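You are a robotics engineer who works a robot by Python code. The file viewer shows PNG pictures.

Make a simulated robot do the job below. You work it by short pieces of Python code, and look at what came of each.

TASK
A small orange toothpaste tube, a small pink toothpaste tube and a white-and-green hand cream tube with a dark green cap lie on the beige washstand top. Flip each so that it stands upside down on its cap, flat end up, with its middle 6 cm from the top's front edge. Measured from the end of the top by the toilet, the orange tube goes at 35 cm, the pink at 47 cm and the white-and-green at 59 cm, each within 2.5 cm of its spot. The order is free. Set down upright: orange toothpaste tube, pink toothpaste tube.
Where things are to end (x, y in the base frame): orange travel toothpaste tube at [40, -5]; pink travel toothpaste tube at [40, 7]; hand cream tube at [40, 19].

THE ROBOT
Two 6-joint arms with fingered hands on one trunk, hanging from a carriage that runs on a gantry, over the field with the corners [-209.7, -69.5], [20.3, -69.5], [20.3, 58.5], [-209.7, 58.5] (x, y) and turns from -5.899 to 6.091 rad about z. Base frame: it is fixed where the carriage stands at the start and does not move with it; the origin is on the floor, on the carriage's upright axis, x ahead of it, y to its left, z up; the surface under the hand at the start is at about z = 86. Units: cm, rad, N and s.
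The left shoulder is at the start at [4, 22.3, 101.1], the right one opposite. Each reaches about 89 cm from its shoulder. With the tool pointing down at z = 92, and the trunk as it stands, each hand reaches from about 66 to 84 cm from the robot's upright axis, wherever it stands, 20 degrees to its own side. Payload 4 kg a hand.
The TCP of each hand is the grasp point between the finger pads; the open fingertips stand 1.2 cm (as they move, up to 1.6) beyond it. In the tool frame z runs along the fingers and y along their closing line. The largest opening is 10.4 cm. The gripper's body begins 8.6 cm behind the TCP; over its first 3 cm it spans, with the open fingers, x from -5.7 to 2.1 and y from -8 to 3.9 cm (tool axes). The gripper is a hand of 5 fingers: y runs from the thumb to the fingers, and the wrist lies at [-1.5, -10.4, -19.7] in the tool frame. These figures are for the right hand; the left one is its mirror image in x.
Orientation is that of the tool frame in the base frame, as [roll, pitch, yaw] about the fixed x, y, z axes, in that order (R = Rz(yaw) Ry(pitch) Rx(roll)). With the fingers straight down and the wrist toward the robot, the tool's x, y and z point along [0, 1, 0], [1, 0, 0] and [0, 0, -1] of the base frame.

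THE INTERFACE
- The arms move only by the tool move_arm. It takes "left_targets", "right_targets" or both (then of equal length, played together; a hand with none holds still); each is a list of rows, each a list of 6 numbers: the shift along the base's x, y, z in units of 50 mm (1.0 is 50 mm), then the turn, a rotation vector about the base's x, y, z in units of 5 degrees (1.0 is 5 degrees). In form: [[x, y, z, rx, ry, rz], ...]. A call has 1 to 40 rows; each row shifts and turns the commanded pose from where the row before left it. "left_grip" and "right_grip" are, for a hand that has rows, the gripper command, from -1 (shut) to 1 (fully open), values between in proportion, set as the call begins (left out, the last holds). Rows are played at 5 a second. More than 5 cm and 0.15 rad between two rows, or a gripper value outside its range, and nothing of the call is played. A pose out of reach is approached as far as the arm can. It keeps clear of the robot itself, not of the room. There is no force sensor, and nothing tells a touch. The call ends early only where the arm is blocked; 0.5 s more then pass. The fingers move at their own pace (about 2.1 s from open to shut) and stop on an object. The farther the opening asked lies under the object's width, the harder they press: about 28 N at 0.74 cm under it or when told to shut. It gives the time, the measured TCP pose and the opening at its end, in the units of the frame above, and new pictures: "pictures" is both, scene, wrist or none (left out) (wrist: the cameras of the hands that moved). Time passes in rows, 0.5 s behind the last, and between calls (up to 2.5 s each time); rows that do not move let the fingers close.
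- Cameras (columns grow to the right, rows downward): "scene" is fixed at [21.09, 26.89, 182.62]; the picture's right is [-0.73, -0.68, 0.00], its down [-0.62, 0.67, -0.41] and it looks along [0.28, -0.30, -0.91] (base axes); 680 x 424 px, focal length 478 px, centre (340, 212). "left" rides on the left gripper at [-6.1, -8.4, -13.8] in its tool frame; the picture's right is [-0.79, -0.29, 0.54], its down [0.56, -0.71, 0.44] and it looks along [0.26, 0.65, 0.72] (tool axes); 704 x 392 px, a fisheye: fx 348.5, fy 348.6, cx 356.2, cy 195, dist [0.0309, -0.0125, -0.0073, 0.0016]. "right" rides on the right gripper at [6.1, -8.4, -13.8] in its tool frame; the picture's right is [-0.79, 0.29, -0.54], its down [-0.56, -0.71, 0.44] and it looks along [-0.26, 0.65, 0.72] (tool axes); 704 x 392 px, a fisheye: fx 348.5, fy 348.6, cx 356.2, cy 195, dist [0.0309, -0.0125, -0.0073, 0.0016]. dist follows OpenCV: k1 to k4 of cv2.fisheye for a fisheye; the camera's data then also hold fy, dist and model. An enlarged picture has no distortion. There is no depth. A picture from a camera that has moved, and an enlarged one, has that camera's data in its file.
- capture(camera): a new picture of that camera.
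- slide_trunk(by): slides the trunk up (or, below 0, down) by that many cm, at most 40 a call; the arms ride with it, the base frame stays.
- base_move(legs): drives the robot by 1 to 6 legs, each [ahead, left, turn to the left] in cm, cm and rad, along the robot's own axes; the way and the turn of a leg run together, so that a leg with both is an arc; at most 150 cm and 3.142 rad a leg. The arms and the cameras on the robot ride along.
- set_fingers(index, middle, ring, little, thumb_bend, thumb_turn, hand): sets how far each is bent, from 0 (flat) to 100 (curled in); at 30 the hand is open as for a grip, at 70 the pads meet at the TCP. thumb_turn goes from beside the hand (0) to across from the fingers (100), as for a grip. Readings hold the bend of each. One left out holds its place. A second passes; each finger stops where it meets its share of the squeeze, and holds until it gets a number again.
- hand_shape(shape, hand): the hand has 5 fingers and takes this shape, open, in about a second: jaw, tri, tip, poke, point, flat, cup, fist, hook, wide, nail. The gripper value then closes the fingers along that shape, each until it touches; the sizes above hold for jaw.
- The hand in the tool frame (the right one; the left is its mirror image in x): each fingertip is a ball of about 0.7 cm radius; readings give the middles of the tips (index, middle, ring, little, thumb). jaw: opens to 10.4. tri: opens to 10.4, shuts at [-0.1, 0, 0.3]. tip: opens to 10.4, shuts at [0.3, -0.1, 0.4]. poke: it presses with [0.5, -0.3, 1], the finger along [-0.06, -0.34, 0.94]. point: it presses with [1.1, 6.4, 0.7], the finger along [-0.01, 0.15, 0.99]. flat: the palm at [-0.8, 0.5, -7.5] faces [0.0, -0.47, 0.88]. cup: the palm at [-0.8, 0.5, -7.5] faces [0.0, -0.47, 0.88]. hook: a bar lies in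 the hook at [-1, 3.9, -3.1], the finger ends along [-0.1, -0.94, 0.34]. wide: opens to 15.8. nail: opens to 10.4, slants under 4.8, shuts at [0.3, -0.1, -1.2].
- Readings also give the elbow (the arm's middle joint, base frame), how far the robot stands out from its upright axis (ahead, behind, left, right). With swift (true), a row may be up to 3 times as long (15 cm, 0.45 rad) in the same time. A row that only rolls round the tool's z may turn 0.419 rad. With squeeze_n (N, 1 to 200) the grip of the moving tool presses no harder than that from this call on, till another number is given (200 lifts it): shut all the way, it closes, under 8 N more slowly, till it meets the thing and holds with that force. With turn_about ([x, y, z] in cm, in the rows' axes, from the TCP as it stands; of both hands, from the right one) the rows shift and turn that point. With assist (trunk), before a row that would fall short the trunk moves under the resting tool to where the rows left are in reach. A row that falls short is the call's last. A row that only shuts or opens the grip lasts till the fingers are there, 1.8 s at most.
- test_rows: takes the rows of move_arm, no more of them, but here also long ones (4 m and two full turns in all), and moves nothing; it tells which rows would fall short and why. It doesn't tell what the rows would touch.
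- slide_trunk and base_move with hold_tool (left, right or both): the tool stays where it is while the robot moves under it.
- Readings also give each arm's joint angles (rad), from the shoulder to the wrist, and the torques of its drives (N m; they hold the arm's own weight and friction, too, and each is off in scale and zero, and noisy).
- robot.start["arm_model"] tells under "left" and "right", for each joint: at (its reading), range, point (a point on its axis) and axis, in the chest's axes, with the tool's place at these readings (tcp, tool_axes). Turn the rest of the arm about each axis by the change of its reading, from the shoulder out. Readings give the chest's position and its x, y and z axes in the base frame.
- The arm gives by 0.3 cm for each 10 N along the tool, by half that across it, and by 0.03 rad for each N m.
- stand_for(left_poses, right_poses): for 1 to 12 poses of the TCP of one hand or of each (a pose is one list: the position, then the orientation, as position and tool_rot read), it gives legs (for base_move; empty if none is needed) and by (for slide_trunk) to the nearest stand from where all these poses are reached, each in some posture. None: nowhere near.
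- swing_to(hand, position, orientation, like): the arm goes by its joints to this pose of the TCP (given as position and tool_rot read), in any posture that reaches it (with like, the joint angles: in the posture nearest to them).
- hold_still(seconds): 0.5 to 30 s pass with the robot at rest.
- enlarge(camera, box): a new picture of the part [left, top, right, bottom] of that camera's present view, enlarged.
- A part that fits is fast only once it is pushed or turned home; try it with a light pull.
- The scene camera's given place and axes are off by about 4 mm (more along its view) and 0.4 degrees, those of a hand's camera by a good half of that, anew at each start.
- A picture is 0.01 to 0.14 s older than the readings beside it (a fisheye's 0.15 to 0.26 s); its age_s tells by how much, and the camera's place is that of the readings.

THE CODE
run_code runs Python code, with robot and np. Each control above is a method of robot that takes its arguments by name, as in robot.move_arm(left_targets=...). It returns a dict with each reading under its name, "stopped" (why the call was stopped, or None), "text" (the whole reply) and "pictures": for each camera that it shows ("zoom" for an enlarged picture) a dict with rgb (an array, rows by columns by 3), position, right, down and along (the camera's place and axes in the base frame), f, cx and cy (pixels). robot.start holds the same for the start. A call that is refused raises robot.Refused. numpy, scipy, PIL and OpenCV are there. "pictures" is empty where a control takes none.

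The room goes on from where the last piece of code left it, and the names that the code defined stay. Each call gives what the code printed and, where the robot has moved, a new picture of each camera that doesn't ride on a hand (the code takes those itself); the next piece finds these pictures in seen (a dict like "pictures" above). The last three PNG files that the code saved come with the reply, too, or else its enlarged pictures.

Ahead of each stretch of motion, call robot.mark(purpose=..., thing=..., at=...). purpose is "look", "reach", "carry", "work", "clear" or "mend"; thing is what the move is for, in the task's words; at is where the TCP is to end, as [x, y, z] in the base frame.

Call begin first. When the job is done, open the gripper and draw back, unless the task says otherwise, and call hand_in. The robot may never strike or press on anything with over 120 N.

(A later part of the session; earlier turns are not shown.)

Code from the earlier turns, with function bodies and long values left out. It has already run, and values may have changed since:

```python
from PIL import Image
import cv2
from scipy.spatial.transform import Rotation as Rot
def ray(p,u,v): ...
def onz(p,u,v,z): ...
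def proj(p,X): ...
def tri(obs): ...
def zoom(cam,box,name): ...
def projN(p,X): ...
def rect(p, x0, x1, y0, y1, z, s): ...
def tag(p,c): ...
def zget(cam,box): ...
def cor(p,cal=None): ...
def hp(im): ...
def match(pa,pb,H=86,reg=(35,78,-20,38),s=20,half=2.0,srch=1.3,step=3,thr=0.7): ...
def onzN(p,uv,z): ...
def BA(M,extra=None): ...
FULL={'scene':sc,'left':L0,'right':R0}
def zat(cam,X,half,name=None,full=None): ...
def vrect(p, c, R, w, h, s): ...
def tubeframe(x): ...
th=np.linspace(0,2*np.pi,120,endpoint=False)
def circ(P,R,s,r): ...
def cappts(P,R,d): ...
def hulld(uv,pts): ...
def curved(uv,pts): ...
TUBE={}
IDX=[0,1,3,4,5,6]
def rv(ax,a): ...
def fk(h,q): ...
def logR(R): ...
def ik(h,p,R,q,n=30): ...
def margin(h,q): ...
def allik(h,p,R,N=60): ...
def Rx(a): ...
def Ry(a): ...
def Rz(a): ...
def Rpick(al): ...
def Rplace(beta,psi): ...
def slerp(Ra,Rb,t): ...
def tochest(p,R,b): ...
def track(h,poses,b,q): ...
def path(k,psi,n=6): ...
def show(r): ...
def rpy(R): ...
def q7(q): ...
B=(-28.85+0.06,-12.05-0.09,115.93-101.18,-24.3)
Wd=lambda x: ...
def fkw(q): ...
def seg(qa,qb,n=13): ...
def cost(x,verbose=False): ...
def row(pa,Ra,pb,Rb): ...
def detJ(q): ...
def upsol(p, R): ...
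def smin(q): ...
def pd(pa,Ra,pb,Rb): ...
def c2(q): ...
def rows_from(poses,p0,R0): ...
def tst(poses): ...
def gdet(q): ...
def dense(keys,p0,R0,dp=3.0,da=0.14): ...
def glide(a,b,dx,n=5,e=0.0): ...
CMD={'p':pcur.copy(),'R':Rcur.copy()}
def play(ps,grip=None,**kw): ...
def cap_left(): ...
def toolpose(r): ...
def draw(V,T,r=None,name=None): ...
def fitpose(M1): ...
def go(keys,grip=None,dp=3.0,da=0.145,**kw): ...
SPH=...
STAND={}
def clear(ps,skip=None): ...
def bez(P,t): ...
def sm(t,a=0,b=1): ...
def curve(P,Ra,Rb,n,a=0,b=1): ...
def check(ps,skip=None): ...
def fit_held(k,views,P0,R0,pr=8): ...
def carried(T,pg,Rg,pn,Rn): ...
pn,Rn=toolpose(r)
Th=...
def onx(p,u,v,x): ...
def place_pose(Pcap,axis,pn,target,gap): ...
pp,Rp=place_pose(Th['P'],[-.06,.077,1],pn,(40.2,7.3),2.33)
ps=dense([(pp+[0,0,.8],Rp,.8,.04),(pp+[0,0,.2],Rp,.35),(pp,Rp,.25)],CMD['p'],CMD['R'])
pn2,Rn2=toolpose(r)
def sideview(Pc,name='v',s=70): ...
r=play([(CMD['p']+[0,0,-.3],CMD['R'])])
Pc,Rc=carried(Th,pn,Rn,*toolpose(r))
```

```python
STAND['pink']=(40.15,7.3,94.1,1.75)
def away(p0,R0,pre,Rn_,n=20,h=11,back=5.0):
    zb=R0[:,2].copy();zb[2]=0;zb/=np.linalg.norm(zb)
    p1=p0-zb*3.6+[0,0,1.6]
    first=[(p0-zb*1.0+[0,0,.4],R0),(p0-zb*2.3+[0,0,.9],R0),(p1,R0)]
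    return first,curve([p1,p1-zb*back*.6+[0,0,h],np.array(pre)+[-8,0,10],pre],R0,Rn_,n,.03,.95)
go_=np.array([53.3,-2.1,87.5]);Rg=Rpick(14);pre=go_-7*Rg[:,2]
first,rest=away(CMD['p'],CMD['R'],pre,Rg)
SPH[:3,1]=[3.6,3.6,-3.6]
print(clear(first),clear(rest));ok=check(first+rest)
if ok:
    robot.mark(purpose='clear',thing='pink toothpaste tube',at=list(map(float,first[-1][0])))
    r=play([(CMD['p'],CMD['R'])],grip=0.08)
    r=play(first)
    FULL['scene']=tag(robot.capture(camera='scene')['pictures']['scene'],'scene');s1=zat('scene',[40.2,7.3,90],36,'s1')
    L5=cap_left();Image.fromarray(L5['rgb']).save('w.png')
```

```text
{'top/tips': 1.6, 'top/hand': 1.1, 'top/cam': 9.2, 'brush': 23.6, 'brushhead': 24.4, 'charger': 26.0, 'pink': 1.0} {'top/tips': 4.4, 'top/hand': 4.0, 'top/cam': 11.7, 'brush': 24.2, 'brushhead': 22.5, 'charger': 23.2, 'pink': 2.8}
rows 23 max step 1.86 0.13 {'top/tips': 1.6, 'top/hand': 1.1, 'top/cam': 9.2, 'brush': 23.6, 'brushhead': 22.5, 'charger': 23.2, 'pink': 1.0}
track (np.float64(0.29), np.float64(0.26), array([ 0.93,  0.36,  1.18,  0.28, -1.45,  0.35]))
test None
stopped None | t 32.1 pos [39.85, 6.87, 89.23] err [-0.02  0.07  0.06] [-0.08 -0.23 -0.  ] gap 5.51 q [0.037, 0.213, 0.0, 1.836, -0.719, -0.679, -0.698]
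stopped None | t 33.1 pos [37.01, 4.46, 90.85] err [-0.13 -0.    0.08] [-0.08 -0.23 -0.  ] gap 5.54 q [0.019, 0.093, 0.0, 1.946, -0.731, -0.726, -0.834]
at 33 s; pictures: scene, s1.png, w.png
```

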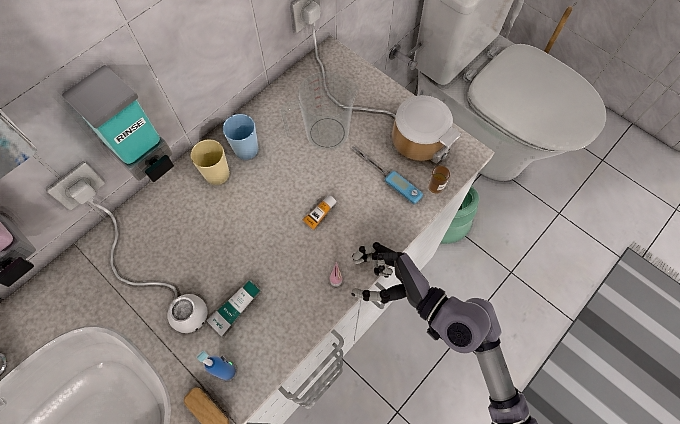

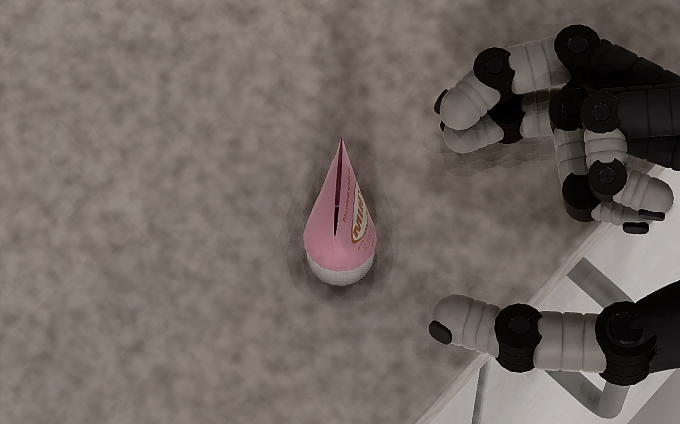

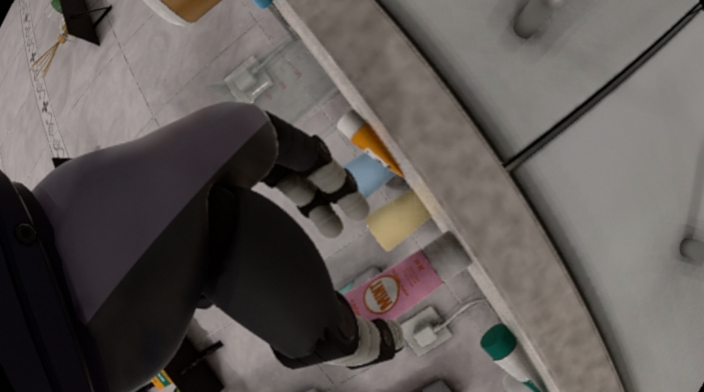

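```python
go_=np.array([53.3,-2.0,87.48])
ps=rest+dense([(go_-1.5*Rg[:,2],Rg,2.0),(go_,Rg,0.8)],rest[-1][0],Rg)
robot.mark(purpose='reach',thing='orange toothpaste tube',at=list(map(float,go_)))
if check(ps):
    r=play(ps)
    if r['stopped'] is None and np.abs(np.array(r['left_position'])-go_).max()<.4:
        r=play([(go_,Rg)],grip=-1,squeeze_n=10);show(r)
    pg,Rgm=toolpose(r)
    cap_left();w1=zget('left',[270,150,480,360]);draw(w1,TUBE['o'],r,'w1')
```

```text
rows 25 max step 1.86 0.13 {'top/tips': 0.0, 'top/hand': 3.0, 'top/cam': 11.7, 'brush': 23.4, 'brushhead': 22.5, 'charger': 23.1, 'pink': 2.8}
track (np.float64(0.29), np.float64(0.29), array([ 0.85,  0.32,  1.12,  0.25, -1.3 ,  0.36]))
test None
stopped None | t 38.6 pos [53.23, -1.92, 87.56] err [-0.07  0.08  0.08] [ 0.36  0.09 -0.07] gap 5.54 q [0.852, 0.316, 0.0, 1.119, 0.244, -1.304, 0.354]
stopped None | t 40.5 pos [53.24, -1.93, 87.59] err [-0.06  0.07  0.11] [ 0.36  0.02 -0.11] gap 2.36 q [0.852, 0.316, 0.0, 1.119, 0.244, -1.306, 0.354]
stopped None
t 40.5
left_position [53.24, -1.93, 87.59]
left_tool_rot [3.142, 0.238, 1.569]
left_finger_gap 2.36
left_shape tri
left_bend [63.0, 62.0, 95.0, 96.0, 59.0, 100.0]
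left_fingertips [[-0.69, 1.57, 0.38], [0.98, 1.69, 0.42], [2.6, -0.69, -5.61], [4.27, -0.98, -6.12], [-0.07, -2.15, 0.26]]
left_joint angles [0.852, 0.316, 0.0, 1.119, 0.244, -1.306, 0.354]
left_joint torques [19.93, 5.59, 0.06, 6.8, -0.77, 0.61, 0.08]
robot x, y, heading [-29.04, -12.03, -0.427]
chest position [-28.9, -12.07, 115.95]
at 41 s; pictures: scene, w1.png
```

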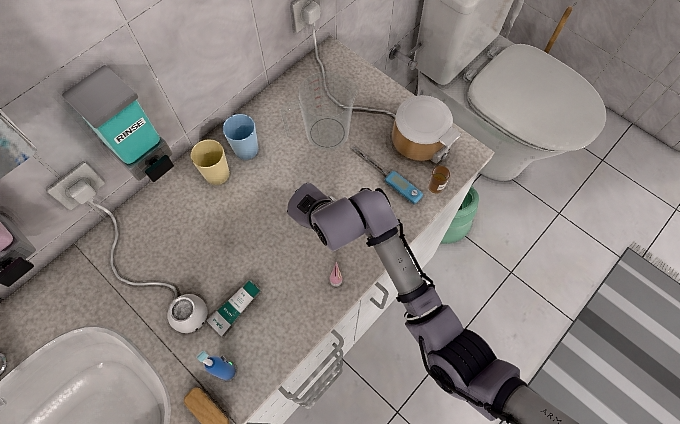

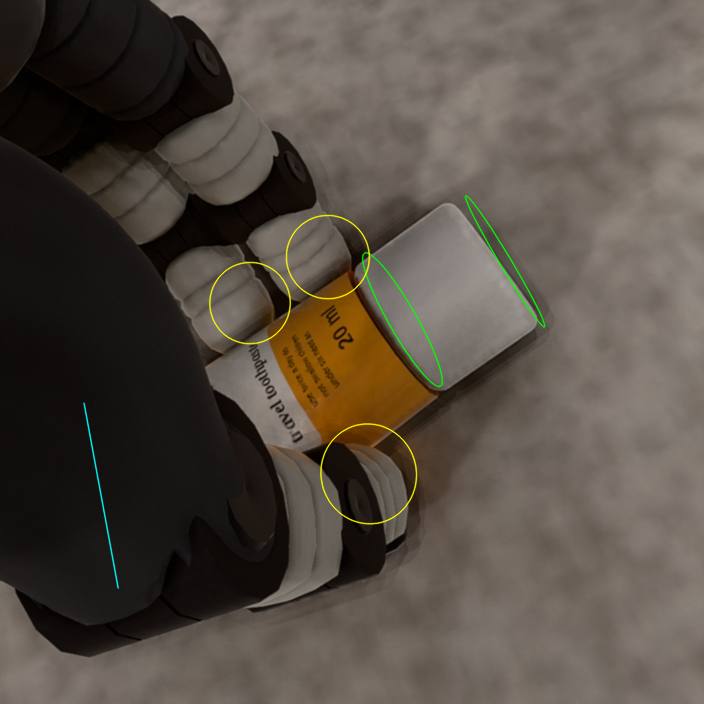

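```python
INH=(Rn.T@(Th['P']-pn),Rn.T@Th['R'])   # pink in the tool frame, as a prior
Rp_pink=Rp.copy()
SPH[:3,1]=[2.5,2.5,-2.8]
Rh=Rz(-18)@Rp_pink;ph=np.array([40.2,-4.7,88.0])-Rh@INH[0];p0=CMD['p'];print(ph)
ps=curve([p0,p0+[0,0,9],ph+[3,0,6],ph],CMD['R'],Rh,19,.08,.97)
robot.mark(purpose='carry',thing='orange toothpaste tube',at=[float(ph[0]),float(ph[1]),89.4])
if check(ps):
    r=play(ps+[ps[-1]]);print(r['left_joint torques'])
    pn,Rn=toolpose(r)
    cap_left();w1=zget('left',[270,150,480,360]);Image.fromarray(w1['rgb']).save('w1.png')
    FULL['scene']=tag(robot.capture(camera='scene')['pictures']['scene'],'scene');s1=zat('scene',ph,36,'s1')
    P0=pn+Rn@INH[0];V=sideview(P0)
```

```text
[39.92 -5.03 91.44]
rows 19 max step 1.36 0.151 {'top/tips': 1.4, 'top/hand': 3.0, 'top/cam': 8.2, 'brush': 23.8, 'brushhead': 23.6, 'charger': 23.4, 'pink': 6.8}
track (np.float64(0.37), np.float64(0.32), array([ 0.13, -0.03,  1.94, -0.29, -0.65, -1.37]))
test None
Traceback (most recent call last):
  File "code51", line 9, in <module>
    r=play(ps+[ps[-1]]);print(r['left_joint torques'])
  File "code40", line 6, in play
    r=robot.move_arm(left_targets=rows,**kw)
Refused: row 10 steps farther than a row can; nothing moved
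at 41 s; pictures: scene
```

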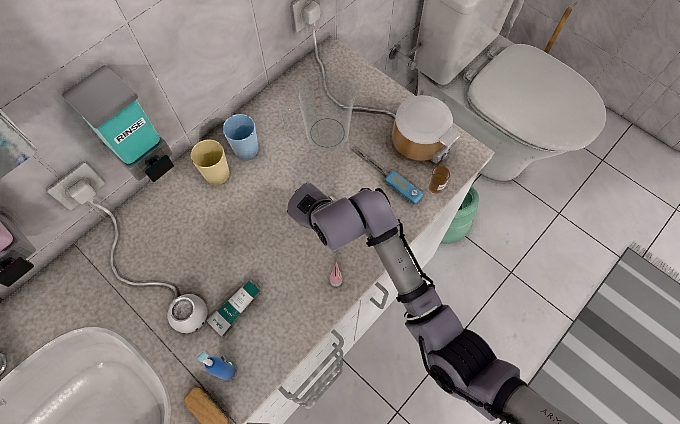

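```python
ps=curve([p0,p0+[0,0,9],ph+[3,0,6],ph],CMD['R'],Rh,21,.08,.97)
if check(ps):
    r=play(ps+[ps[-1]]);print(r['left_joint torques'])
    pn,Rn=toolpose(r)
    cap_left();w1=zget('left',[270,150,480,360]);Image.fromarray(w1['rgb']).save('w1.png')
    FULL['scene']=tag(robot.capture(camera='scene')['pictures']['scene'],'scene');s1=zat('scene',ph,36,'s1')
    P0=pn+Rn@INH[0];V=sideview(P0)
```

```text
rows 21 max step 1.23 0.137 {'top/tips': 1.3, 'top/hand': 3.0, 'top/cam': 8.2, 'brush': 23.8, 'brushhead': 23.6, 'charger': 23.4, 'pink': 6.7}
track (np.float64(0.37), np.float64(0.32), array([ 0.13, -0.03,  1.94, -0.29, -0.65, -1.37]))
test None
stopped None | t 45.4 pos [39.91, -4.87, 91.44] err [-0.01  0.16  0.  ] [-0.26 -0.27 -0.05] gap 2.14 q [0.124, -0.03, 0.0, 1.943, -0.291, -0.639, -1.361]
[10.77, 0.41, -0.11, 7.56, -0.95, 0.99, 0.09]
cam [23.15 -2.2  87.35]
at 45 s; pictures: scene, w1.png, s1.png, v.png
```

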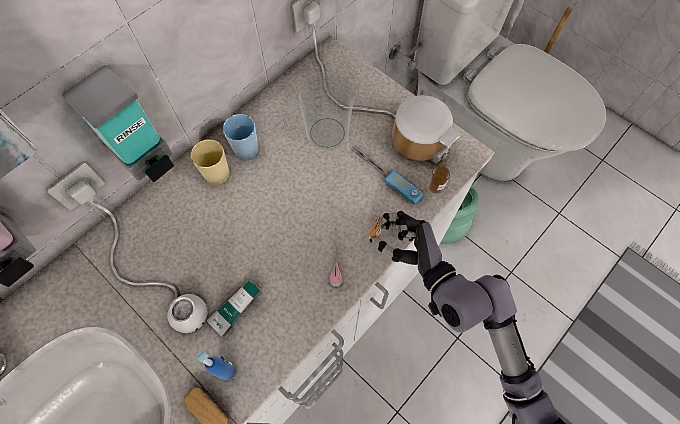

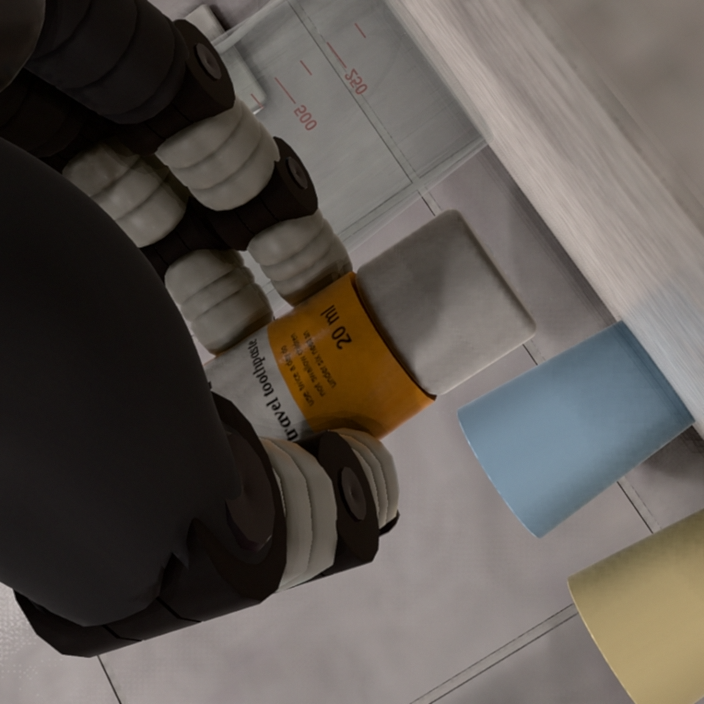

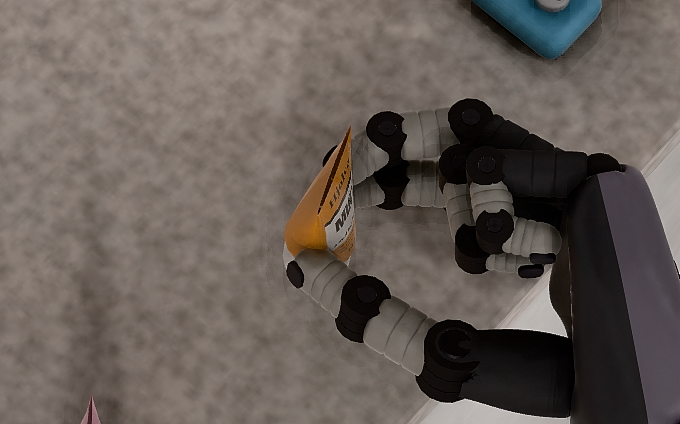

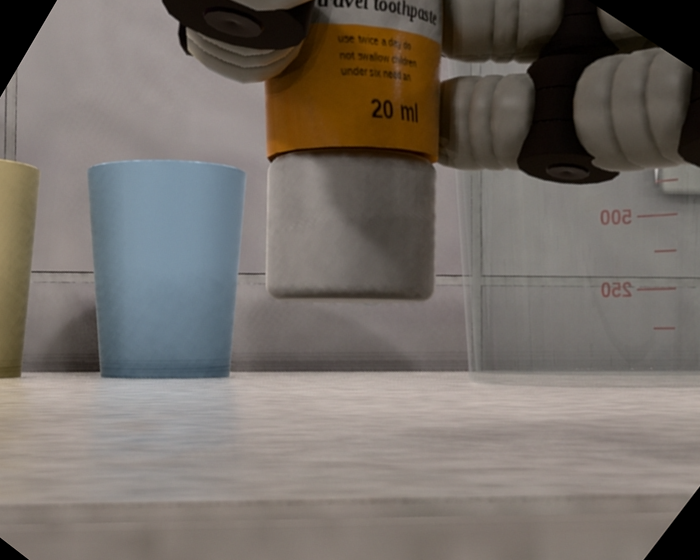

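```python
Th=fit_held('o',[(w1,dict(cap=[(380,254),(425,223),(460,381),(510,350),(474,235),(500,275),(525,312)],sh=[(366,310),(388,350),(415,382)])),(s1,dict(cr=[(350,125),(318,214)],cap=[(285,243)]))],P0,Rn@INH[1])
draw(w1,Th,None,'w1');draw(s1,Th,None,'s1')
e=onx(V,350,499,34.45);print('edge',e,'gap',Th['P'][2]-e[2])
```

```text
P [40.29 -4.58 88.09] axis [ 0.   -0.01  1.  ] tilt deg 0.8 shift [ 0.08 -0.03  0.09] scene off [ 0.02 -0.19  0.06] rms 0.52 sd [0.09 0.02 0.02] [0.65 0.42 0.57]
edge [34.45 -3.76 85.93] gap 2.162188427027573
at 45 s; pictures: w1.png, s1.png
```

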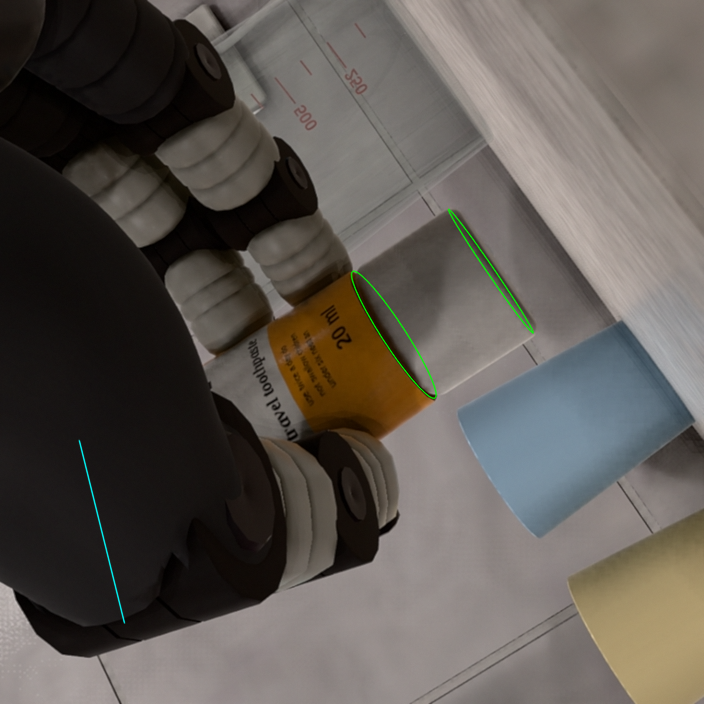

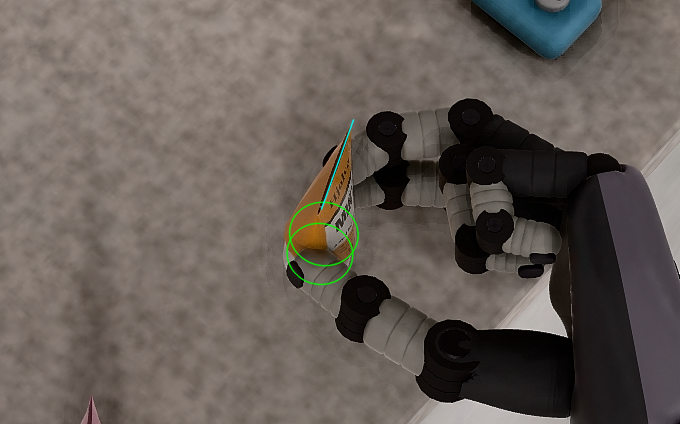

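```python
pp,Rp=place_pose(Th['P'],Th['R'][:,2],pn,(40.2,-4.7),2.22)
ps=dense([(pp+[0,0,.7],Rp,.8,.04),(pp+[0,0,.2],Rp,.5),(pp,Rp,.25)],CMD['p'],CMD['R'])
robot.mark(purpose='carry',thing='orange toothpaste tube',at=list(map(float,pp)))
if check(ps):
    r=play(ps+[ps[-1]]);print(r['left_joint torques'])
    cap_left();Pc,Rc=carried(Th,pn,Rn,*toolpose(r));print(Pc);V=sideview(Pc)
```

```text
rows 4 max step 0.76 0.007 {'top/tips': 1.4, 'top/hand': 0.8, 'top/cam': 8.4, 'brush': 34.4, 'brushhead': 35.2, 'charger': 34.4, 'pink': 7.2}
track (np.float64(0.37), np.float64(0.28), array([ 0.1 , -0.03,  1.89, -0.32, -0.57, -1.31]))
test None
stopped None | t 46.5 pos [39.83, -5.05, 89.5] err [0.01 0.06 0.28] [ 0.18 -0.75  0.08] gap 2.14 q [0.094, -0.03, 0.0, 1.89, -0.332, -0.552, -1.311]
[9.14, 0.87, -0.3, 5.41, -0.49, 0.31, 0.27]
[40.25 -4.78 86.15]
cam [23.24 -2.45 85.3 ]
at 47 s; pictures: scene, v.png
```

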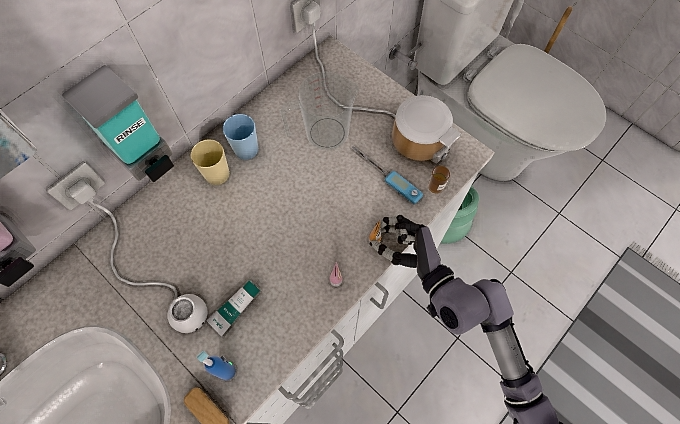

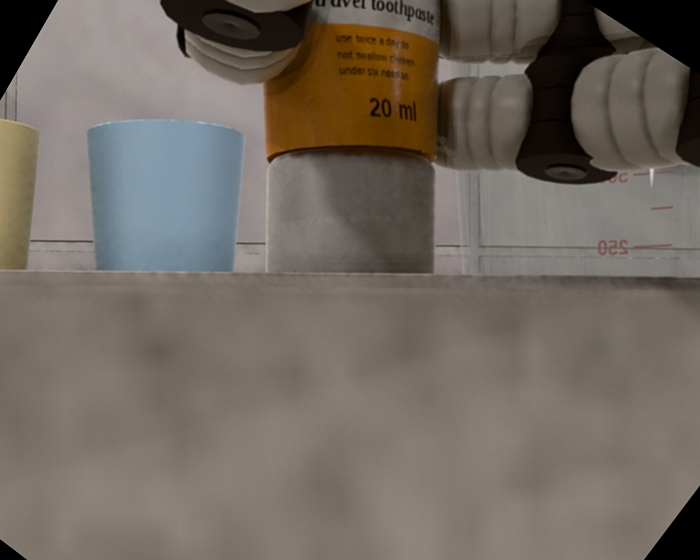

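```python
STAND['orange']=(40.25,-4.75,94.1,1.75)
SPH[:3,1]=[3.6,3.6,-3.6]
first,_=away(CMD['p'],CMD['R'],[51,23,95],Rpick(9))
if check(first):
    robot.mark(purpose='clear',thing='orange toothpaste tube',at=list(map(float,first[-1][0])))
    r=play([(CMD['p'],CMD['R'])],grip=0.08)
    r=play(first)
    FULL['scene']=tag(robot.capture(camera='scene')['pictures']['scene'],'scene');s1=zat('scene',[40.2,1,90],55,'s1')
sx=cor(zget('scene',[190,190,400,390]))
qh=np.array([0.876,0.604,1.178,0.524,-1.422,0.267]);p_,R_,P_,A_=fk('left',qh);P_=Wd(P_);A_=(Rz(B[3])@A_.T).T
print(P_[4],A_[4])
for d in range(-10,11,2):print(d,projN(sx,P_[4]+d*A_[4]),end='; ')
print();print('flange',projN(sx,P_[5]),'j5',projN(sx,P_[3]),'scale px/cm',sx['f']/((P_[4]-sx['position'])@sx['along']))
```

```text
rows 3 max step 1.48 0.0 {'top/tips': 1.7, 'top/hand': 1.2, 'top/cam': 9.4, 'brush': 34.4, 'brushhead': 35.2, 'charger': 34.7, 'pink': 7.1, 'orange': 1.1}
track (np.float64(0.25), np.float64(0.29), array([ 0.05, -0.15,  2.02, -0.33, -0.63, -1.44]))
test None
stopped None | t 48.2 pos [39.82, -4.97, 89.17] err [ 0.    0.14 -0.05] [ 0.19 -0.44  0.14] gap 5.49 q [0.094, -0.03, 0.0, 1.888, -0.332, -0.552, -1.311]
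stopped None | t 49.2 pos [36.43, -6.4, 90.75] err [-0.06  0.08 -0.07] [ 0.19 -0.44  0.14] gap 5.5 q [0.052, -0.152, 0.0, 2.011, -0.333, -0.611, -1.442]
[ 42.75  17.33 112.97] [-0.21 -0.97  0.08]
-10 [182.15 243.67]; -8 [206.8  227.01]; -6 [231.22 210.5 ]; -4 [255.42 194.15]; -2 [279.4  177.94]; 0 [303.17 161.88]; 2 [326.72 145.97]; 4 [350.06 130.19]; 6 [373.19 114.56]; 8 [396.12  99.07]; 10 [418.84  83.71]; 
flange [289.53 140.73] j5 [523.74 339.89] scale px/cm 14.070828699644174
at 49 s; pictures: scene, s1.png
```

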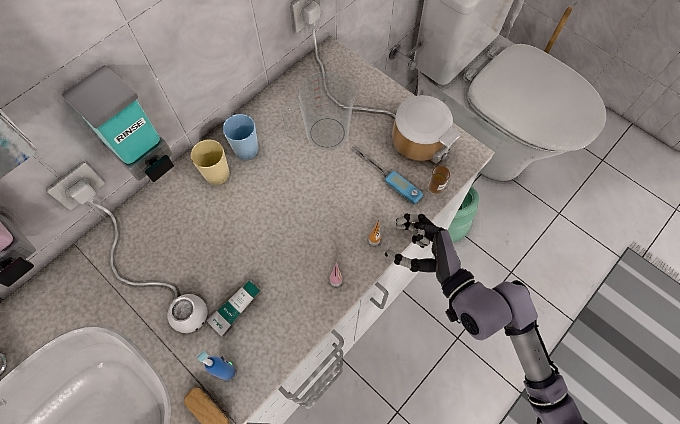

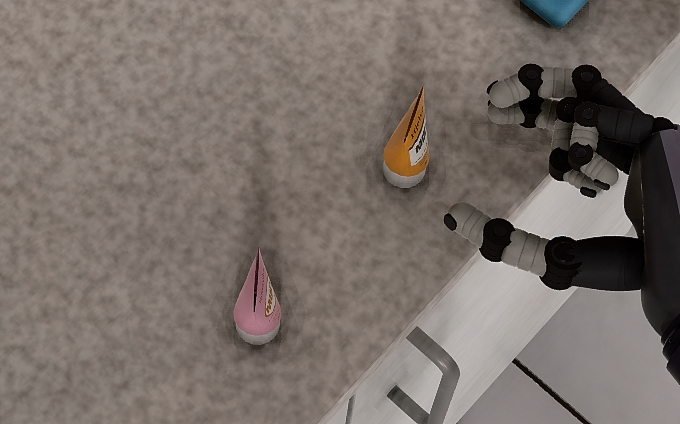

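```python
def armclear(ps):
    tr=track('left',ps,B,np.array(r['left_joint angles'])[IDX])
    obs={'brush':(43,34.4,100,1.6),'brushhead':(43,34.4,107.5,.9)};obs.update(STAND);out={}
    for q in tr[2]:
        p_,R_,P_,A_=fk('left',q);P_=Wd(P_);A_=(Rz(B[3])@A_.T).T;a=A_[4]
        u=np.cross(a,[0,0,1]);u/=np.linalg.norm(u);v=np.cross(a,u);c=np.outer(np.cos(th[::5]),u)+np.outer(np.sin(th[::5]),v)
        X=[P_[4]+d*a+3.7*c for d in(-3.9,0,4,8,11)]
        fa=A_[3]*np.sign(A_[3]@(P_[4]-P_[3]));L=fa@(P_[4]-P_[3]);u=np.cross(fa,[0,0,1]);u/=np.linalg.norm(u);v=np.cross(fa,u);c=np.outer(np.cos(th[::5]),u)+np.outer(np.sin(th[::5]),v)
        X+=[P_[3]+t*L*fa+5*c for t in np.linspace(0,1,7)]
        X=np.vstack(X)
        for nm,(x,y,z,rad) in obs.items():
            out[nm]=min(out.get(nm,99),np.hypot(np.maximum(0,np.hypot(X[:,0]-x,X[:,1]-y)-rad),np.maximum(0,X[:,2]-z)).min())
        out['top']=min(out.get('top',99),np.hypot(np.maximum(0,34.2-X[:,0]),np.maximum(0,X[:,2]-86)).min())
    return {k:round(float(v),1) for k,v in out.items()}
SPH[11,3]=3.7;SPH[:3,1]=[3.9,3.9,-3.9]
Rg=Rz(3)@Ry(-5)@Rpick(6);gg=np.array([51.22,23.35,87.65]);pre=gg+[-.3,-.5,7]
p1=CMD['p'];R1=CMD['R']
ps=curve([p1,p1+[-3,-1,15],pre+[-8,-14,12],pre+[0,-2,4],pre],R1,Rg,21,.03,.92)
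dn=dense([(gg+[0,0,1.5],Rg,2.0),(gg,Rg,0.8)],pre,Rg)
print(check(ps+dn));print('transit',clear(ps),armclear(ps));print('all',armclear(ps+dn))
print(np.array([p for p,R in ps]).T)
tb=zat('scene',[43,34.4,98],36,'tb');q=cor(tb)
print([ (z,projN(q,np.array([43,34.4,z]))) for z in(86,100,104,106,108)])
```

```text
rows 26 max step 2.7 0.128 {'top/tips': 0.2, 'top/hand': 3.0, 'top/cam': 12.6, 'brush': 3.5, 'brushhead': 4.3, 'charger': 1.2, 'pink': 6.5, 'orange': 2.8}
track (np.float64(0.21), np.float64(0.25), array([ 0.57,  0.82,  1.24,  0.64, -1.17,  0.26]))
test None
True
transit {'top/tips': 5.6, 'top/hand': 5.2, 'top/cam': 12.6, 'brush': 6.0, 'brushhead': 4.8, 'charger': 5.2, 'pink': 6.5, 'orange': 2.8} {'brush': 10.6, 'brushhead': 5.1, 'pink': 15.9, 'orange': 19.2, 'top': 16.8}
all {'brush': 4.3, 'brushhead': 3.7, 'pink': 10.2, 'orange': 19.2, 'top': 12.3}
[[ 36.08  35.98  36.14  36.54  37.14  37.91  38.81  39.83  40.93  42.08  43.25  44.42  45.56  46.65  47.66  48.58  49.37  50.02  50.51  50.81  50.92]
 [ -6.44  -5.99  -5.18  -4.05  -2.66  -1.05   0.73   2.63   4.62   6.66   8.71  10.73  12.69  14.55  16.3   17.9   19.33  20.56  21.56  22.34  22.85]
 [ 93.49  95.78  97.72  99.32 100.6  101.57 102.26 102.68 102.85 102.8  102.56 102.13 101.55 100.84 100.03  99.15  98.22  97.28  96.35  95.46  94.65]]
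[(86, array([430.19, 259.33])), (100, array([324.66, 206.37])), (104, array([287.93, 187.94])), (106, array([268.19, 178.04])), (108, array([247.45, 167.63]))]
at 49 s; pictures: scene, tb.png
```

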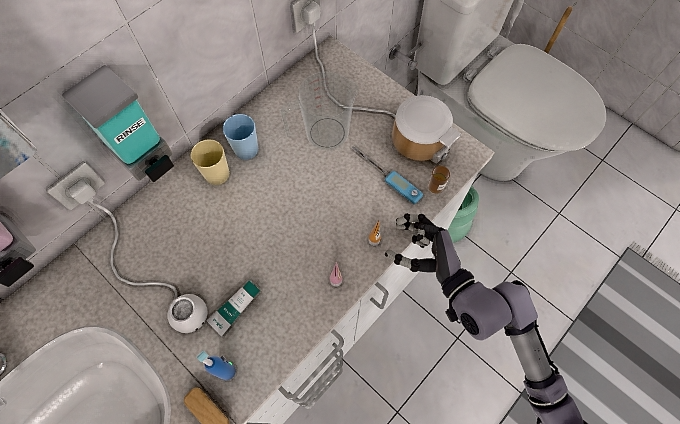

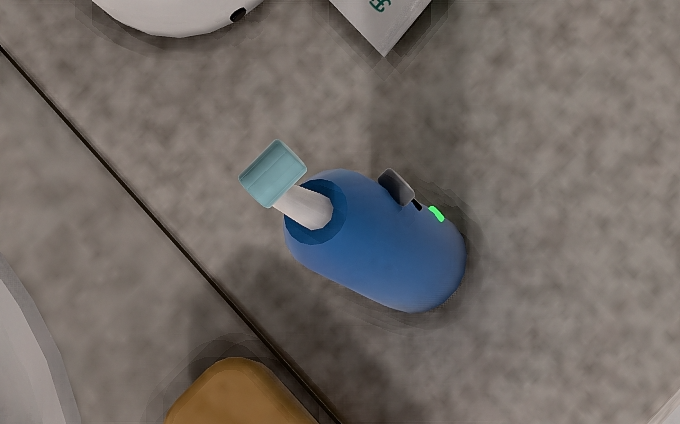

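```python
robot.mark(purpose='reach',thing='hand cream tube',at=list(map(float,gg)))
r=play(ps+dn[:1],grip=0.2);print(r['left_fingertips'])
L6=cap_left();w1=zget('left',[250,140,490,380]);draw(w1,TUBE['g'],r,'w1');Image.fromarray(L6['rgb']).save('w.png')
FULL['scene']=tag(robot.capture(camera='scene')['pictures']['scene'],'scene');s1=zat('scene',[44,29,100],65,'s1')
```

```text
stopped None | t 54.0 pos [50.95, 23.14, 92.83] err [-0.07  0.12  0.01] [ 0.24  0.08 -0.01] gap 6.09 q [0.637, 0.845, 0.0, 1.306, 0.634, -1.288, 0.279]
[[-0.93, 3.82, 0.44], [0.96, 3.83, 0.37], [2.61, -0.7, -5.62], [4.18, -1.1, -6.24], [0.0, -3.95, 0.23]]
at 54 s; pictures: scene, w1.png, w.png, s1.png
```

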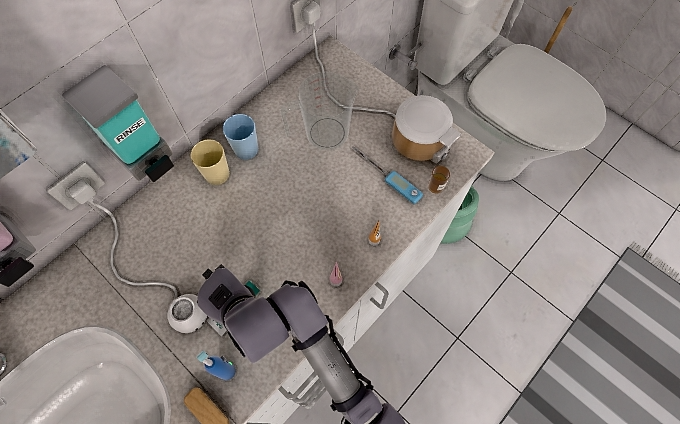

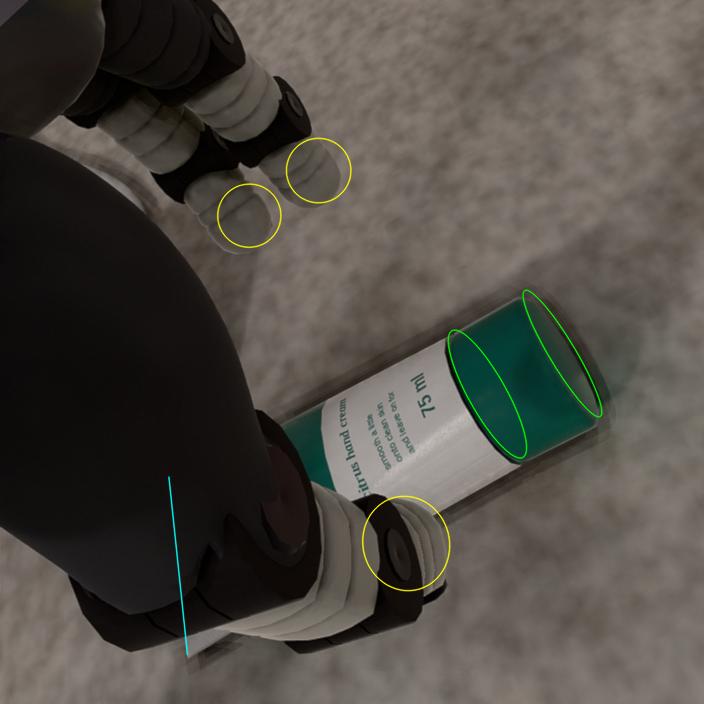

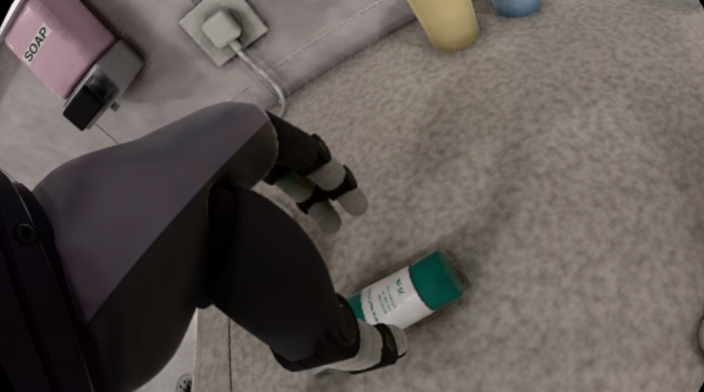

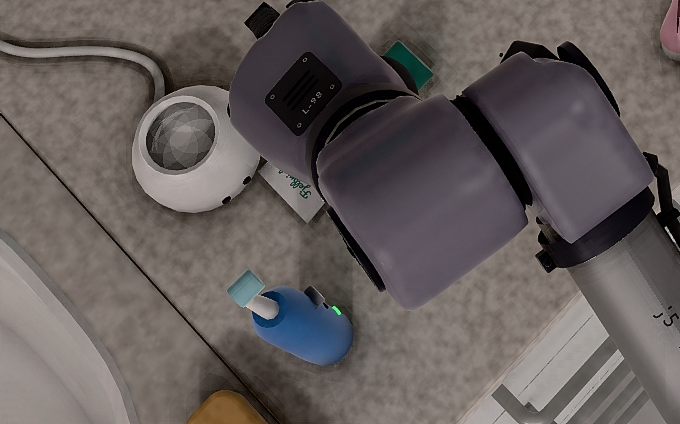

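```python
r=play(dn[1:])
if r['stopped'] is None and np.abs(np.array(r['left_position'])-gg).max()<.4:
    r=play([(gg,Rg)],grip=-1,squeeze_n=12);show(r)
pg,Rgm=toolpose(r)
cap_left();w1=zget('left',[270,150,480,360]);draw(w1,TUBE['g'],r,'w1')
FULL['scene']=tag(robot.capture(camera='scene')['pictures']['scene'],'scene');s1=zat('scene',[44,29,100],65,'s1')
```

```text
stopped None | t 55.1 pos [51.13, 23.31, 87.68] err [-0.09 -0.04  0.03] [ 0.24  0.08 -0.01] gap 6.09 q [0.572, 0.815, 0.0, 1.244, 0.627, -1.171, 0.26]
stopped None | t 56.8 pos [51.13, 23.34, 87.71] err [-0.09 -0.01  0.06] [0.36 0.08 0.05] gap 3.08 q [0.572, 0.815, 0.0, 1.244, 0.627, -1.171, 0.26]
stopped None
t 56.8
left_position [51.13, 23.34, 87.71]
left_tool_rot [3.055, 0.098, 1.615]
left_finger_gap 3.08
left_shape tri
left_bend [60.0, 59.0, 96.0, 97.0, 57.0, 100.0]
left_fingertips [[-0.69, 2.04, 0.38], [0.98, 2.24, 0.4], [2.57, -0.68, -5.74], [4.27, -1.01, -6.29], [0.02, -2.56, 0.28]]
left_joint angles [0.572, 0.815, 0.0, 1.244, 0.627, -1.171, 0.26]
left_joint torques [13.74, 14.14, -0.07, 5.73, -0.82, 0.72, 0.08]
robot x, y, heading [-29.04, -12.03, -0.427]
chest position [-28.92, -12.08, 115.95]
at 57 s; pictures: scene, w1.png, s1.png
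```

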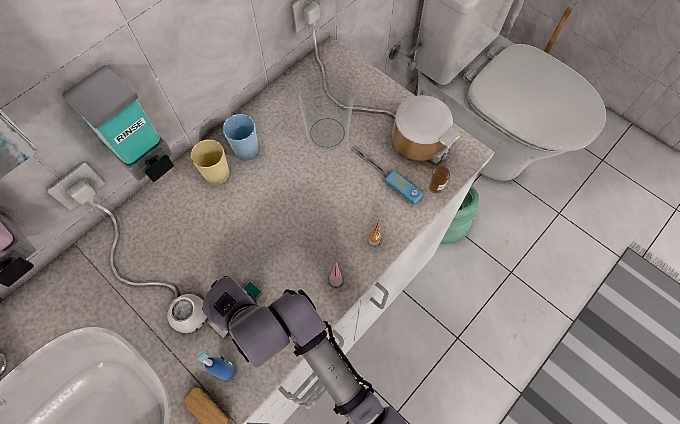

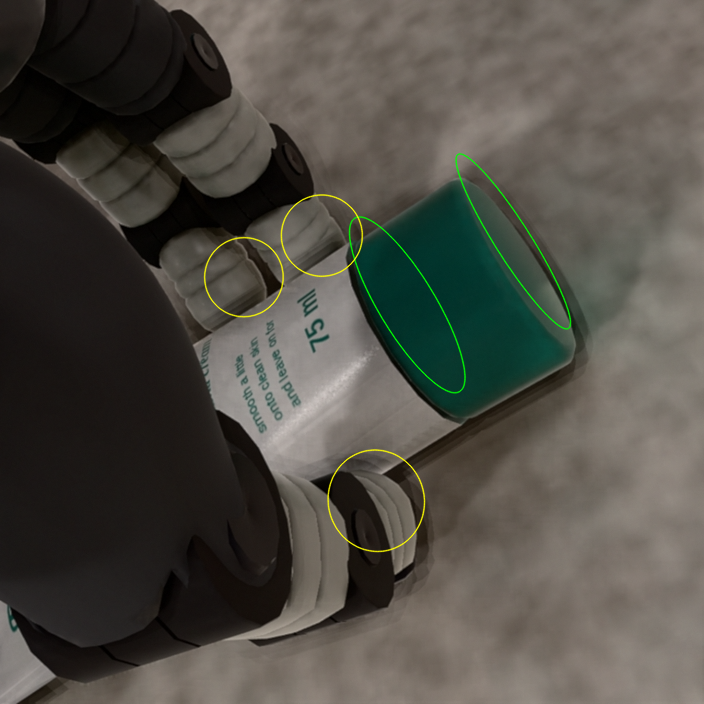

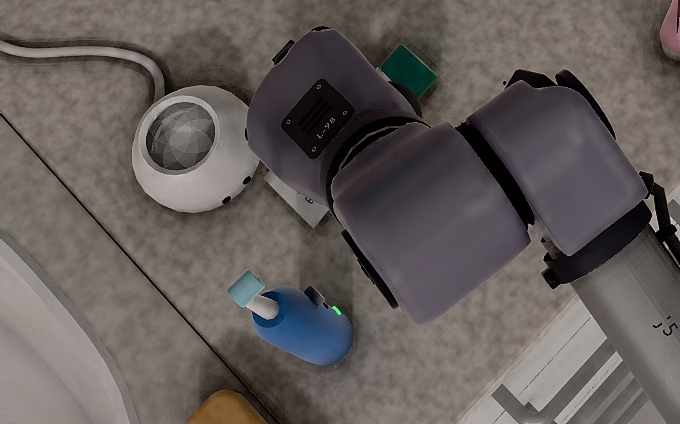

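```python
Tg=fit_held('g',[(w1,dict(cap=[(385,222),(435,191),(495,405),(545,379),(490,197),(530,245),(568,320)],sh=[(352,280),(380,345),(425,397)])),(s1,dict(cr=[(313,227)],cap=[(412,52),(430,69)]))],TUBE['g']['P'],TUBE['g']['R'])
INg=(Rgm.T@(Tg['P']-pg),Rgm.T@Tg['R']);print(INg[0],INg[1][:,2],'pink',INH[0],INH[1][:,2])
a=INg[1][:,2].copy();a[1]=(a[1]-0.075)/2;a/=np.linalg.norm(a)
def upright(a,psi):
    R=Rplace(0,psi);v=R@a;w=np.cross(v,[0,0,1]);return Rot.from_rotvec(w/np.linalg.norm(w)*np.arccos(v[2])).as_matrix()@R
SPH[:3,1]=[2.3,2.3,-2.6]
p0=CMD['p']
for psi in(30,38,45):
    Rh=upright(a,psi);ph=np.array([40.2,19.3,88.2])-Rh@INg[0]
    ps=curve([p0,p0+[0,-.5,9],ph+[3,-.5,6],ph],CMD['R'],Rh,21,.08,.97)
    low=[(ph-[0,0,2.2],Rh)]
    print(psi,ph);check(ps+low);print(armclear(ps+low))
    tp=np.array([p+R@(INg[0]+s*INg[1][:,2]+w*INg[1][:,0]) for p,R in ps for s,w in((11.5,2.3),(11.5,-2.3))])
    print('crimp to brush',np.hypot(tp[:,0]-43,tp[:,1]-34.4).min().round(1),'first crimp pts',tp[:10:2].T)
```

```text
P [50.68 19.78 87.91] axis [-0.    0.99 -0.12] tilt deg 96.7 shift [-0.56  0.08  0.15] scene off [-0.16  0.06 -0.01] rms 1.06 sd [0.09 0.03 0.11] [1.1  9.08 0.9 ]
[-3.54 -0.62  0.09] [1.   0.04 0.02] pink [-3.39  0.13  0.7 ] [ 0.99 -0.1  -0.08]
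30 [40.39 18.63 91.72]
rows 22 max step 2.2 0.128 {'top/tips': 1.6, 'top/hand': 0.8, 'top/cam': 6.6, 'brush': 3.8, 'brushhead': 4.4, 'charger': 1.8, 'pink': 2.3, 'orange': 14.1}
track (np.float64(0.63), np.float64(0.13), array([-0.34,  0.95,  1.68, -1.25, -0.48,  0.63]))
test None
{'brush': 5.3, 'brushhead': 3.8, 'pink': 10.1, 'orange': 16.2, 'top': 10.5}
crimp to brush 6.5 first crimp pts [[52.82 52.72 52.68 52.59 52.42]
 [31.22 31.06 30.82 30.48 30.05]
 [88.58 89.83 91.31 92.79 94.26]]
38 [40.48 18.66 91.72]
rows 22 max step 2.2 0.124 {'top/tips': 1.6, 'top/hand': 0.8, 'top/cam': 6.3, 'brush': 3.8, 'brushhead': 4.4, 'charger': 1.8, 'pink': 1.7, 'orange': 13.3}
track (np.float64(0.64), np.float64(0.18), array([-0.24,  0.77,  1.71, -1.06, -0.56,  0.25]))
test None
{'brush': 5.3, 'brushhead': 3.8, 'pink': 9.5, 'orange': 14.5, 'top': 9.8}
crimp to brush 6.5 first crimp pts [[52.82 52.72 52.65 52.53 52.34]
 [31.22 31.06 30.83 30.5  30.08]
 [88.58 89.83 91.31 92.8  94.26]]
45 [40.56 18.7  91.72]
rows 22 max step 2.2 0.121 {'top/tips': 1.6, 'top/hand': 0.8, 'top/cam': 5.9, 'brush': 3.8, 'brushhead': 4.4, 'charger': 1.8, 'pink': 1.3, 'orange': 12.3}
track (np.float64(0.67), np.float64(0.22), array([-0.15,  0.64,  1.71, -1.  , -0.65,  0.05]))
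test None
{'brush': 5.3, 'brushhead': 3.8, 'pink': 8.9, 'orange': 12.8, 'top': 8.9}
crimp to brush 6.4 first crimp pts [[52.82 52.71 52.63 52.48 52.27]
 [31.22 31.07 30.84 30.52 30.11]
 [88.58 89.83 91.32 92.8  94.26]]
at 57 s; pictures: scene
```

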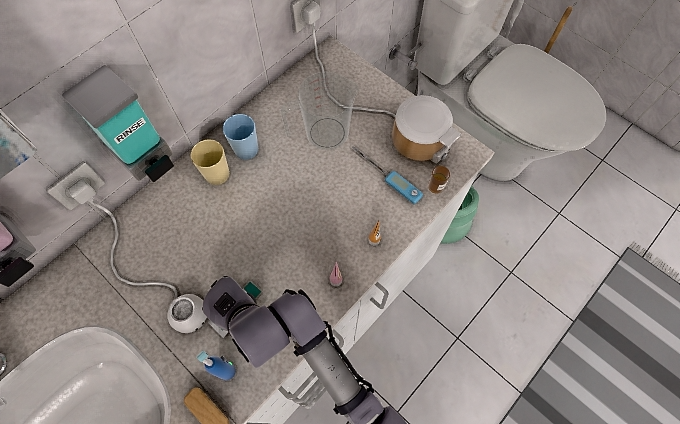

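```python
def worst(ps,o):
    x,y,z,rad=o;res=[]
    for i,(p,R) in enumerate(ps):
        C=p+SPH[:,:3]@R.T;dd=np.hypot(np.maximum(0,np.hypot(C[:,0]-x,C[:,1]-y)-rad),np.maximum(0,C[:,2]-z))-SPH[:,3]
        res.append((round(float(dd.min()),1),int(dd.argmin())))
    return res
print(worst(ps+low,STAND['pink']))
for psi in(36,42):
  Rh=upright(a,psi);ph=np.array([40.2,19.3,88.2])-Rh@INg[0]
  for c1,c2,aa in(([0,0,12],[0,1.5,10],.12),([-1,0,13],[-1,2,11],.15)):
    ps=curve([p0,p0+c1,ph+c2,ph],CMD['R'],Rh,22,aa,.97);low=[(ph-[0,0,2.2],Rh)]
    print(psi,c1,c2);check(ps+low);print(armclear(ps+low),worst(ps+low,STAND['pink'])[-1])
    tp=np.array([p+R@(INg[0]+s*INg[1][:,2]+w*INg[1][:,0]) for p,R in ps for s,w in((11.5,2.3),(11.5,-2.3))])
    print('crimp to brush',np.hypot(tp[:,0]-43,tp[:,1]-34.4).min().round(1))
```

```text
[(9.9, 12), (10.4, 12), (10.3, 12), (10.0, 12), (9.5, 12), (8.9, 12), (8.2, 12), (7.5, 12), (6.8, 12), (6.3, 12), (6.0, 12), (6.1, 12), (5.6, 7), (4.4, 4), (3.1, 4), (2.1, 4), (1.4, 4), (1.3, 4), (1.4, 4), (1.7, 4), (2.0, 4), (2.0, 4)]
36 [0, 0, 12] [0, 1.5, 10]
rows 23 max step 2.2 0.125 {'top/tips': 1.9, 'top/hand': 0.8, 'top/cam': 7.3, 'brush': 3.8, 'brushhead': 4.3, 'charger': 2.0, 'pink': 3.0, 'orange': 14.3}
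track (np.float64(0.55), np.float64(0.14), array([-0.26,  0.81,  1.7 , -1.09, -0.53,  0.33]))
test None
{'brush': 5.5, 'brushhead': 3.7, 'pink': 11.4, 'orange': 17.9, 'top': 11.9} (3.1, 4)
crimp to brush 5.3
36 [-1, 0, 13] [-1, 2, 11]
rows 23 max step 2.2 0.13 {'top/tips': 1.9, 'top/hand': 0.8, 'top/cam': 7.3, 'brush': 3.8, 'brushhead': 4.3, 'charger': 2.1, 'pink': 3.1, 'orange': 14.3}
track (np.float64(0.52), np.float64(0.11), array([-0.26,  0.81,  1.7 , -1.09, -0.53,  0.33]))
test None
{'brush': 5.7, 'brushhead': 3.7, 'pink': 11.5, 'orange': 19.2, 'top': 12.0} (3.1, 4)
crimp to brush 4.7
42 [0, 0, 12] [0, 1.5, 10]
rows 23 max step 2.2 0.123 {'top/tips': 1.9, 'top/hand': 0.8, 'top/cam': 7.0, 'brush': 3.8, 'brushhead': 4.3, 'charger': 2.0, 'pink': 2.4, 'orange': 13.3}
track (np.float64(0.57), np.float64(0.2), array([-0.19,  0.7 ,  1.71, -1.02, -0.61,  0.12]))
test None
{'brush': 5.5, 'brushhead': 3.7, 'pink': 11.4, 'orange': 16.4, 'top': 11.1} (2.4, 4)
crimp to brush 5.3
42 [-1, 0, 13] [-1, 2, 11]
rows 23 max step 2.2 0.127 {'top/tips': 1.9, 'top/hand': 0.8, 'top/cam': 7.0, 'brush': 3.8, 'brushhead': 4.3, 'charger': 2.1, 'pink': 2.4, 'orange': 13.3}
track (np.float64(0.53), np.float64(0.18), array([-0.19,  0.7 ,  1.71, -1.02, -0.61,  0.12]))
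test None
{'brush': 5.7, 'brushhead': 3.7, 'pink': 11.5, 'orange': 17.6, 'top': 11.5} (2.4, 4)
crimp to brush 4.6
at 57 s; pictures: scene
```

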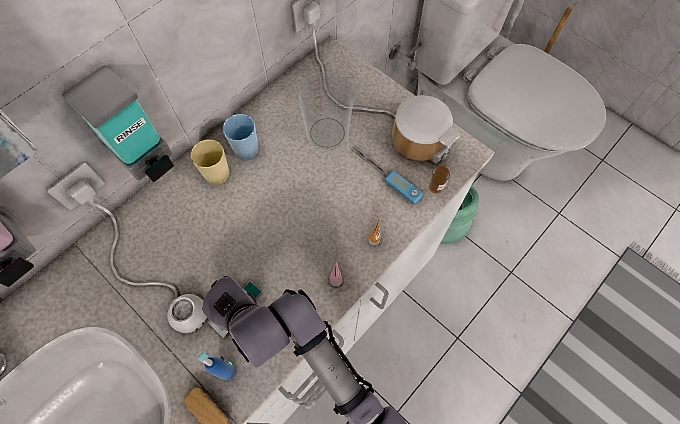

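```python
Rh=upright(a,36);ph=np.array([40.2,19.4,88.3])-Rh@INg[0]
ps=curve([p0,p0+[0,0,11],ph+[1,1.5,8],ph],CMD['R'],Rh,22,.11,.97)
robot.mark(purpose='carry',thing='hand cream tube',at=[float(ph[0]),float(ph[1]),89.6])
if check(ps):
    r=play(ps+[ps[-1]]);print(r['left_joint torques'],r['left_fingertips'])
    pn,Rn=toolpose(r)
    cap_left();w1=zget('left',[270,150,480,360]);Image.fromarray(w1['rgb']).save('w1.png')
    FULL['scene']=tag(robot.capture(camera='scene')['pictures']['scene'],'scene');s1=zat('scene',ph,42,'s1')
    P0=pn+Rn@INg[0];V=sideview(P0)
```

```text
rows 22 max step 1.44 0.124 {'top/tips': 1.8, 'top/hand': 3.1, 'top/cam': 7.2, 'brush': 3.8, 'brushhead': 4.3, 'charger': 1.9, 'pink': 2.9, 'orange': 14.4}
track (np.float64(0.59), np.float64(0.16), array([-0.28,  0.87,  1.77, -0.98, -0.58,  0.26]))
test None
stopped None | t 61.6 pos [40.41, 18.83, 91.72] err [-0.05  0.08 -0.1 ] [ 0.01 -0.13 -0.04] gap 2.85 q [-0.278, 0.866, 0.0, 1.763, -0.993, -0.572, 0.269]
[5.76, 14.12, -0.15, 5.47, -0.25, -0.46, 0.06] [[-0.69, 2.04, 0.38], [1.02, 2.08, 0.39], [2.66, -0.36, -6.62], [4.31, -0.68, -7.1], [0.02, -2.42, 0.25]]
cam [24.37 17.65 85.63]
at 62 s; pictures: scene, w1.png, s1.png, v.png
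```

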